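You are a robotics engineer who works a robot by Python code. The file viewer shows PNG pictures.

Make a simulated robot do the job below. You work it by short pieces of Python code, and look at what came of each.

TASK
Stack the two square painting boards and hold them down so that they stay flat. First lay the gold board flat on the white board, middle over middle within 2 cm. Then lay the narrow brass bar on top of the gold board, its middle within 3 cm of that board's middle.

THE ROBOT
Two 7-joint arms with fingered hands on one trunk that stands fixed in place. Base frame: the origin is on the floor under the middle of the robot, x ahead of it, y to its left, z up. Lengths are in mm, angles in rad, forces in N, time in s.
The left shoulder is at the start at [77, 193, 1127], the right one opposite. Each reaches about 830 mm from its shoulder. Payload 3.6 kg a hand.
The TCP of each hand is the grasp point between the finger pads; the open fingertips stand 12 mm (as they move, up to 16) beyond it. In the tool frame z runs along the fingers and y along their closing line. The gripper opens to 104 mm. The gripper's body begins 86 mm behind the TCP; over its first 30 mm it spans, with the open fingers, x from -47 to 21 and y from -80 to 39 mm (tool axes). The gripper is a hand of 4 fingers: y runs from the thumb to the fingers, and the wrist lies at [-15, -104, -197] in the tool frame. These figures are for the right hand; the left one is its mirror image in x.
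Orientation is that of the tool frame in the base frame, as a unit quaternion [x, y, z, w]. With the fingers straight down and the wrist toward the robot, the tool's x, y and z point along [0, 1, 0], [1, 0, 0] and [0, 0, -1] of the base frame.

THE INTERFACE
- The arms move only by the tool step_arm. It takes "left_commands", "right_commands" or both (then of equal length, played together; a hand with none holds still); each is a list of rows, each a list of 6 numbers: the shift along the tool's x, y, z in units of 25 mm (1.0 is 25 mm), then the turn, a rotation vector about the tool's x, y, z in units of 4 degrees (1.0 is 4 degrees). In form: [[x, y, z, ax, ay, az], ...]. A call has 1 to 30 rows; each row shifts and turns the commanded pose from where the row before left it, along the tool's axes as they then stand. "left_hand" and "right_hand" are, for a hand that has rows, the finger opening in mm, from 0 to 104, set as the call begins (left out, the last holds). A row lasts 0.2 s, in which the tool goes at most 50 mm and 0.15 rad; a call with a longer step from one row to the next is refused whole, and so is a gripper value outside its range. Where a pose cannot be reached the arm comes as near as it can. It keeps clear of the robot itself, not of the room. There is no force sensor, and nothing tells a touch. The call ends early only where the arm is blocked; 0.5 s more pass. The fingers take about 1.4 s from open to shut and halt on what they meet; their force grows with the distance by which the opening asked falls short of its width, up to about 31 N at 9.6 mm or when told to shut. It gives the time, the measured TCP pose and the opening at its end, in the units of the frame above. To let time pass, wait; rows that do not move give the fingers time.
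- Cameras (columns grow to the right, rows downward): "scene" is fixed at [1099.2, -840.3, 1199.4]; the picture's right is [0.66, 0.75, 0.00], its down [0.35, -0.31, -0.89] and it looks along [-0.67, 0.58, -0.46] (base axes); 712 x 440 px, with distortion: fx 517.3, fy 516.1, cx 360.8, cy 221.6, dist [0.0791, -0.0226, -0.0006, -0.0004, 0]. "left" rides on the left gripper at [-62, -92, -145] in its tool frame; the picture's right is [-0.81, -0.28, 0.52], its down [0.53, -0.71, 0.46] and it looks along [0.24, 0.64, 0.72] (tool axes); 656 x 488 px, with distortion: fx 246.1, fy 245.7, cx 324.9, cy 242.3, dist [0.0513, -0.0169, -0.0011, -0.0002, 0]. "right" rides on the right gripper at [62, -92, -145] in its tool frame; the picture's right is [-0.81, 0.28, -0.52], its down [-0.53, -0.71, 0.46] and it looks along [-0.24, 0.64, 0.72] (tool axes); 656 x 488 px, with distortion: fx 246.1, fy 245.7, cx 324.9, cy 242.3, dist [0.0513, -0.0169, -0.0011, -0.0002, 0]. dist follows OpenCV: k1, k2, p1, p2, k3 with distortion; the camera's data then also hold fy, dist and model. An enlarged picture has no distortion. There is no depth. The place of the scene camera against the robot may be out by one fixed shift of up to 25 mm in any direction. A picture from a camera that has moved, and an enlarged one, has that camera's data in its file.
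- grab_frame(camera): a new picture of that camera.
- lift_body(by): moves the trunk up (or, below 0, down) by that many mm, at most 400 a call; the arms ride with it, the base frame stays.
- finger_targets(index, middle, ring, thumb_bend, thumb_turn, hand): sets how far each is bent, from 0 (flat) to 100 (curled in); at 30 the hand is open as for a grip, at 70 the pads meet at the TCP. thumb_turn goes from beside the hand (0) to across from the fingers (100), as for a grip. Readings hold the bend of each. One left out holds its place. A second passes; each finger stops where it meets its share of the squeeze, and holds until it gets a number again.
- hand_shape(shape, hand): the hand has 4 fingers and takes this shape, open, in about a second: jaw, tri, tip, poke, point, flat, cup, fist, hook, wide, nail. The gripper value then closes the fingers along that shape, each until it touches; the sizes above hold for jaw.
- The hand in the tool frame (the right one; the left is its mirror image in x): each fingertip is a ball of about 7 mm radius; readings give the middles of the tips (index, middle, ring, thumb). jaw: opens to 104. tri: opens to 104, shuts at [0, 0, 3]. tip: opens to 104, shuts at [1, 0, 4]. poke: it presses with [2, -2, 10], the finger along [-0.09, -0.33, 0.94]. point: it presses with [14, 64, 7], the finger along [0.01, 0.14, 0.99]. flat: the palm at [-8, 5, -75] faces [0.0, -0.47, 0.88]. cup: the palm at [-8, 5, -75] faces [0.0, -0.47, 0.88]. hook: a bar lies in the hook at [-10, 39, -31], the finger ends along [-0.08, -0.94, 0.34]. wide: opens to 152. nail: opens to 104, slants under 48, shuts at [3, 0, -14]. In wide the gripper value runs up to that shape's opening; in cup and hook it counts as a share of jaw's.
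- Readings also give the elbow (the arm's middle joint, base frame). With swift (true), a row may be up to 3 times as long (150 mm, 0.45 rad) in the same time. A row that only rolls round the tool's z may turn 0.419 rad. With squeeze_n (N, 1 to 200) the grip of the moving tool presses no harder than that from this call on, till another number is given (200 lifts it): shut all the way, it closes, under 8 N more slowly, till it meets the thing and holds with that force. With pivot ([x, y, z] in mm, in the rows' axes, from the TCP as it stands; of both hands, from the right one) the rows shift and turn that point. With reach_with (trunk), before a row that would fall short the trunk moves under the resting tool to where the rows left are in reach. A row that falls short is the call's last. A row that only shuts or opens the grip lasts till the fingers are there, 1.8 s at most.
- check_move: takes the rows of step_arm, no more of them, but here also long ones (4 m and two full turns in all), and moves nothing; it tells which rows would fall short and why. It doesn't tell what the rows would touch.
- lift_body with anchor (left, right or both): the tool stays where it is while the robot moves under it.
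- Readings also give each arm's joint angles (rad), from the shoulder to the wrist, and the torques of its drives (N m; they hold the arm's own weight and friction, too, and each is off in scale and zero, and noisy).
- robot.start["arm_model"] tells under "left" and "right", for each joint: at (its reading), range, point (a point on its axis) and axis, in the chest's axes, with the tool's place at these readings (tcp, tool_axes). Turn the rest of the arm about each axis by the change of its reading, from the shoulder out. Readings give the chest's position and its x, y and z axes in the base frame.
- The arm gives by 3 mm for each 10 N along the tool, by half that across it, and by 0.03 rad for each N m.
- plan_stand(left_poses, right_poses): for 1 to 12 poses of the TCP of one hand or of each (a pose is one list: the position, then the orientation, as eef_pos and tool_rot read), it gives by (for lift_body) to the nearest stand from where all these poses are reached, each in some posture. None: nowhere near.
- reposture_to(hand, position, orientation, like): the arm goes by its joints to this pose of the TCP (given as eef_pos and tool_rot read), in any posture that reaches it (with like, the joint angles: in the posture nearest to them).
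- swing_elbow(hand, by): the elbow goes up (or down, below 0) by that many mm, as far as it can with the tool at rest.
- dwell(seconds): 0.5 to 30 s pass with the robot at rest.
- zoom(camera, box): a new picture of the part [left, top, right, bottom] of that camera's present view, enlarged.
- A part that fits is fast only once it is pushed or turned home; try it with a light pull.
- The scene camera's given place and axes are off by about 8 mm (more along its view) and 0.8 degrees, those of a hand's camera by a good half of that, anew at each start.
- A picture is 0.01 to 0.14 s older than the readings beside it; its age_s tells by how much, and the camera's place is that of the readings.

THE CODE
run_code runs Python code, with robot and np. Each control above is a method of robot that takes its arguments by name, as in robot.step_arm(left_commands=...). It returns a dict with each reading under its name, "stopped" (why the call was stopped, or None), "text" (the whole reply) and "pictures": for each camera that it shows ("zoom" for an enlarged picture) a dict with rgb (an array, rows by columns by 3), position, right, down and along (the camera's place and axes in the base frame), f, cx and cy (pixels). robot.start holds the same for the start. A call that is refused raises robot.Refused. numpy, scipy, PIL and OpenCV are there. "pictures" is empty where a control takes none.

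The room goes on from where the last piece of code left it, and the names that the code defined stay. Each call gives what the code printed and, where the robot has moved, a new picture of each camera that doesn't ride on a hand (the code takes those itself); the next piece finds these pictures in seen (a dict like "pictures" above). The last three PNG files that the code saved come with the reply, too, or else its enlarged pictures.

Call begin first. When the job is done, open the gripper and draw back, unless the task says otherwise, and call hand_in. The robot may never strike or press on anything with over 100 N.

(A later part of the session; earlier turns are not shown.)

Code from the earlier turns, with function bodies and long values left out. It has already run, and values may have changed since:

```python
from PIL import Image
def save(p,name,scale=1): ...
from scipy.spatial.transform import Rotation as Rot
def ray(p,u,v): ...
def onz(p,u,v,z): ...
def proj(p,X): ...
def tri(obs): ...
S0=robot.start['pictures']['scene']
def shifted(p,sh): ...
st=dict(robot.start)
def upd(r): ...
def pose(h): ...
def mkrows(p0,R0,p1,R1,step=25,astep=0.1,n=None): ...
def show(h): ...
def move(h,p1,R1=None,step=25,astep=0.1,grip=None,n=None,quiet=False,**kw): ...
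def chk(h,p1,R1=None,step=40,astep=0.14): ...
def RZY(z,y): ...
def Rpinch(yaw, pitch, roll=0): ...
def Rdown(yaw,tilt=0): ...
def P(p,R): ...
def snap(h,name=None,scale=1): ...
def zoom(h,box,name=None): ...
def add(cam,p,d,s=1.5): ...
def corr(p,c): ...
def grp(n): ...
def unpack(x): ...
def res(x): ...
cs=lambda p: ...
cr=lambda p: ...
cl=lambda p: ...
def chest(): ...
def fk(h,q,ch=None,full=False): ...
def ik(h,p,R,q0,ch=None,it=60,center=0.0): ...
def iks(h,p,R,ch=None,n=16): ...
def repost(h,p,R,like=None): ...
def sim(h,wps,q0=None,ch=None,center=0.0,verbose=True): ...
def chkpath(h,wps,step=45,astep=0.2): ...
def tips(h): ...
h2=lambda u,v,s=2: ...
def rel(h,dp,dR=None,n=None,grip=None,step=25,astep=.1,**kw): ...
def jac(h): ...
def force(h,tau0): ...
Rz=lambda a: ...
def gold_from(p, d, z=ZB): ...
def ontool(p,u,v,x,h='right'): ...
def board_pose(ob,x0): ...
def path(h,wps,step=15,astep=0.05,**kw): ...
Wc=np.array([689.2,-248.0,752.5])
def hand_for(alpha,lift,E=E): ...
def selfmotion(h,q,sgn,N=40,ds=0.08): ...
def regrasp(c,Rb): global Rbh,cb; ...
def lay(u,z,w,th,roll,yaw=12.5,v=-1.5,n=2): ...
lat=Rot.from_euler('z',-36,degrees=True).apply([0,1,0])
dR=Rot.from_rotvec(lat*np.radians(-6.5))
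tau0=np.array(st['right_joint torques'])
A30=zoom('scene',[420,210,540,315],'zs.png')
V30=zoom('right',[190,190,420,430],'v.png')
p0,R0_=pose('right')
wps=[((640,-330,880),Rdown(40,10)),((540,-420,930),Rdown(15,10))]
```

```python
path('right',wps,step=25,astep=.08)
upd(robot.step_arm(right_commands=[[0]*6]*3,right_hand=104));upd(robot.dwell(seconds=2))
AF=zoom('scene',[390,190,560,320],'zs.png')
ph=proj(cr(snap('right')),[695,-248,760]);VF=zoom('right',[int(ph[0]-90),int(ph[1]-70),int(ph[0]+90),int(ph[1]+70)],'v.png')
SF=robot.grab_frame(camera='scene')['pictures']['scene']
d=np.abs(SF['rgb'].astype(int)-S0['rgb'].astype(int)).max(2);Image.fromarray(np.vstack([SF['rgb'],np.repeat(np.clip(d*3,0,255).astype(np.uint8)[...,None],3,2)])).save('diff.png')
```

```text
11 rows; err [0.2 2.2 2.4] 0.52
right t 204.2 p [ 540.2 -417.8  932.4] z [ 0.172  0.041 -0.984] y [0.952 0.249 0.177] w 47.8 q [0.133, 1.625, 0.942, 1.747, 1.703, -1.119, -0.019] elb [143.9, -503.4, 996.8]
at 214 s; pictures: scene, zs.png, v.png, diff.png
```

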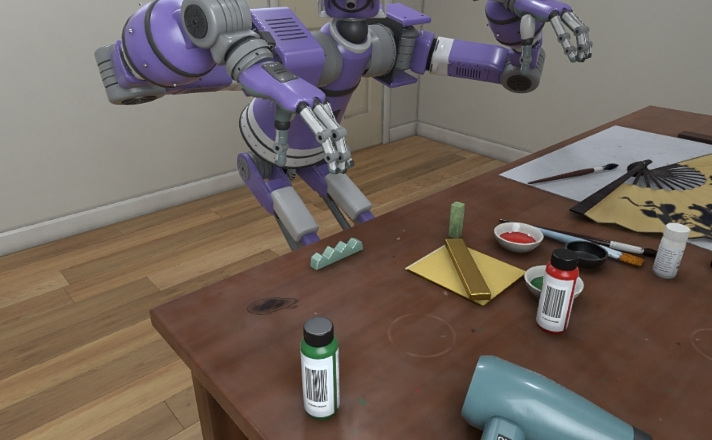

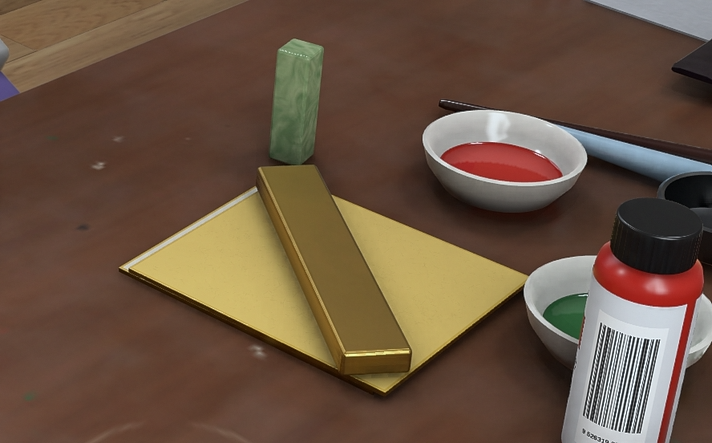

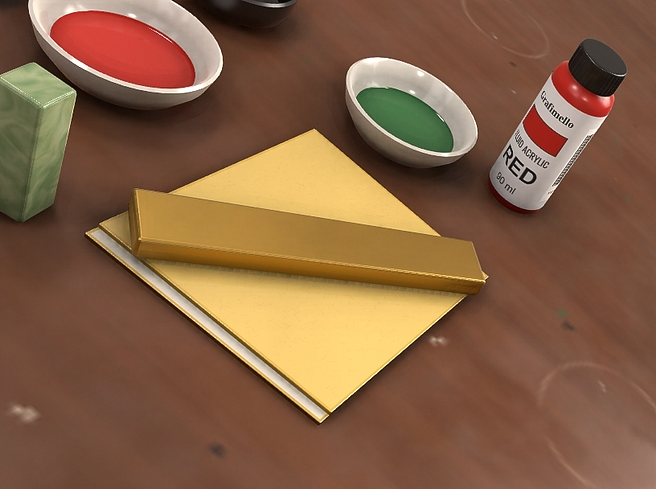

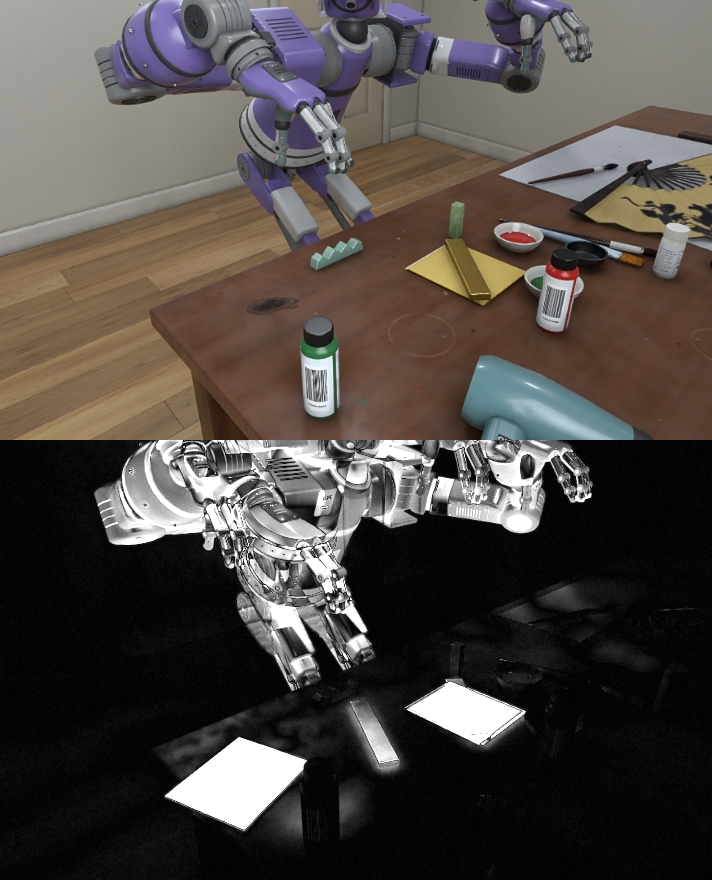

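```python
g=gold_from(cr(VF),dict(g1=(329,414),g2=(488,276),g3=(314,128),g4=(99,224)),755.5);w=gold_from(cr(VF),dict(g1=(320,421),g4=(85,233)),752.7)
b=np.mean([onz(cr(VF),u,v,767.5) for u,v in [(139,240),(134,189),(471,241),(485,281)]],0)
print('hand cam: gold',g,'white',w,'bar',b,'| gold-white',np.linalg.norm(g[0]-w[0]),'bar-gold',np.linalg.norm(b[:2]-g[0]))
g=gold_from(cs(AF),dict(g1=(128,269),g2=(385,390),g3=(528,275)),755.5)
b=np.mean([onz(cs(AF),u,v,767.5) for u,v in [(258,167),(316,165),(411,350),(344,352)]],0)
print('scene: gold',g,'bar',b,'| gold-white',np.linalg.norm(g[0]-Wc[:2]),'bar-gold',np.linalg.norm(b[:2]-g[0]));show('right');show('left')
```

```text
hand cam: gold (array([ 694.972, -248.577]), 4.0, 0.9) white (array([ 689.848, -247.77 ]), 4.6, 0.1) bar [ 693.445 -249.79   767.5  ] | gold-white 5.1870040312089145 bar-gold 1.9502181733352821
scene: gold (array([ 694.485, -248.097]), 5.2, 0.8) bar [ 694.829 -249.123  767.5  ] | gold-white 5.2861955718588245 bar-gold 1.0823352873568501
right t 211.9 p [ 540.2 -417.8  932. ] z [ 0.171  0.042 -0.984] y [0.952 0.251 0.176] w 97.7 q [0.131, 1.628, 0.942, 1.745, 1.707, -1.121, -0.023] elb [143.9, -503.4, 996.8]
left t 211.9 p [570.9 119.6 999.1] z [ 0.337 -0.062 -0.94 ] y [ 0.925 -0.164  0.343] w 103.7 q [2.023, 0.599, -0.604, 2.096, 0.848, -1.84, 0.773] elb [372.7, 355.9, 933.6]
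at 214 s; pictures: none, as the robot has not moved
```

Request:
hand_in()

```text
Handed in.
```

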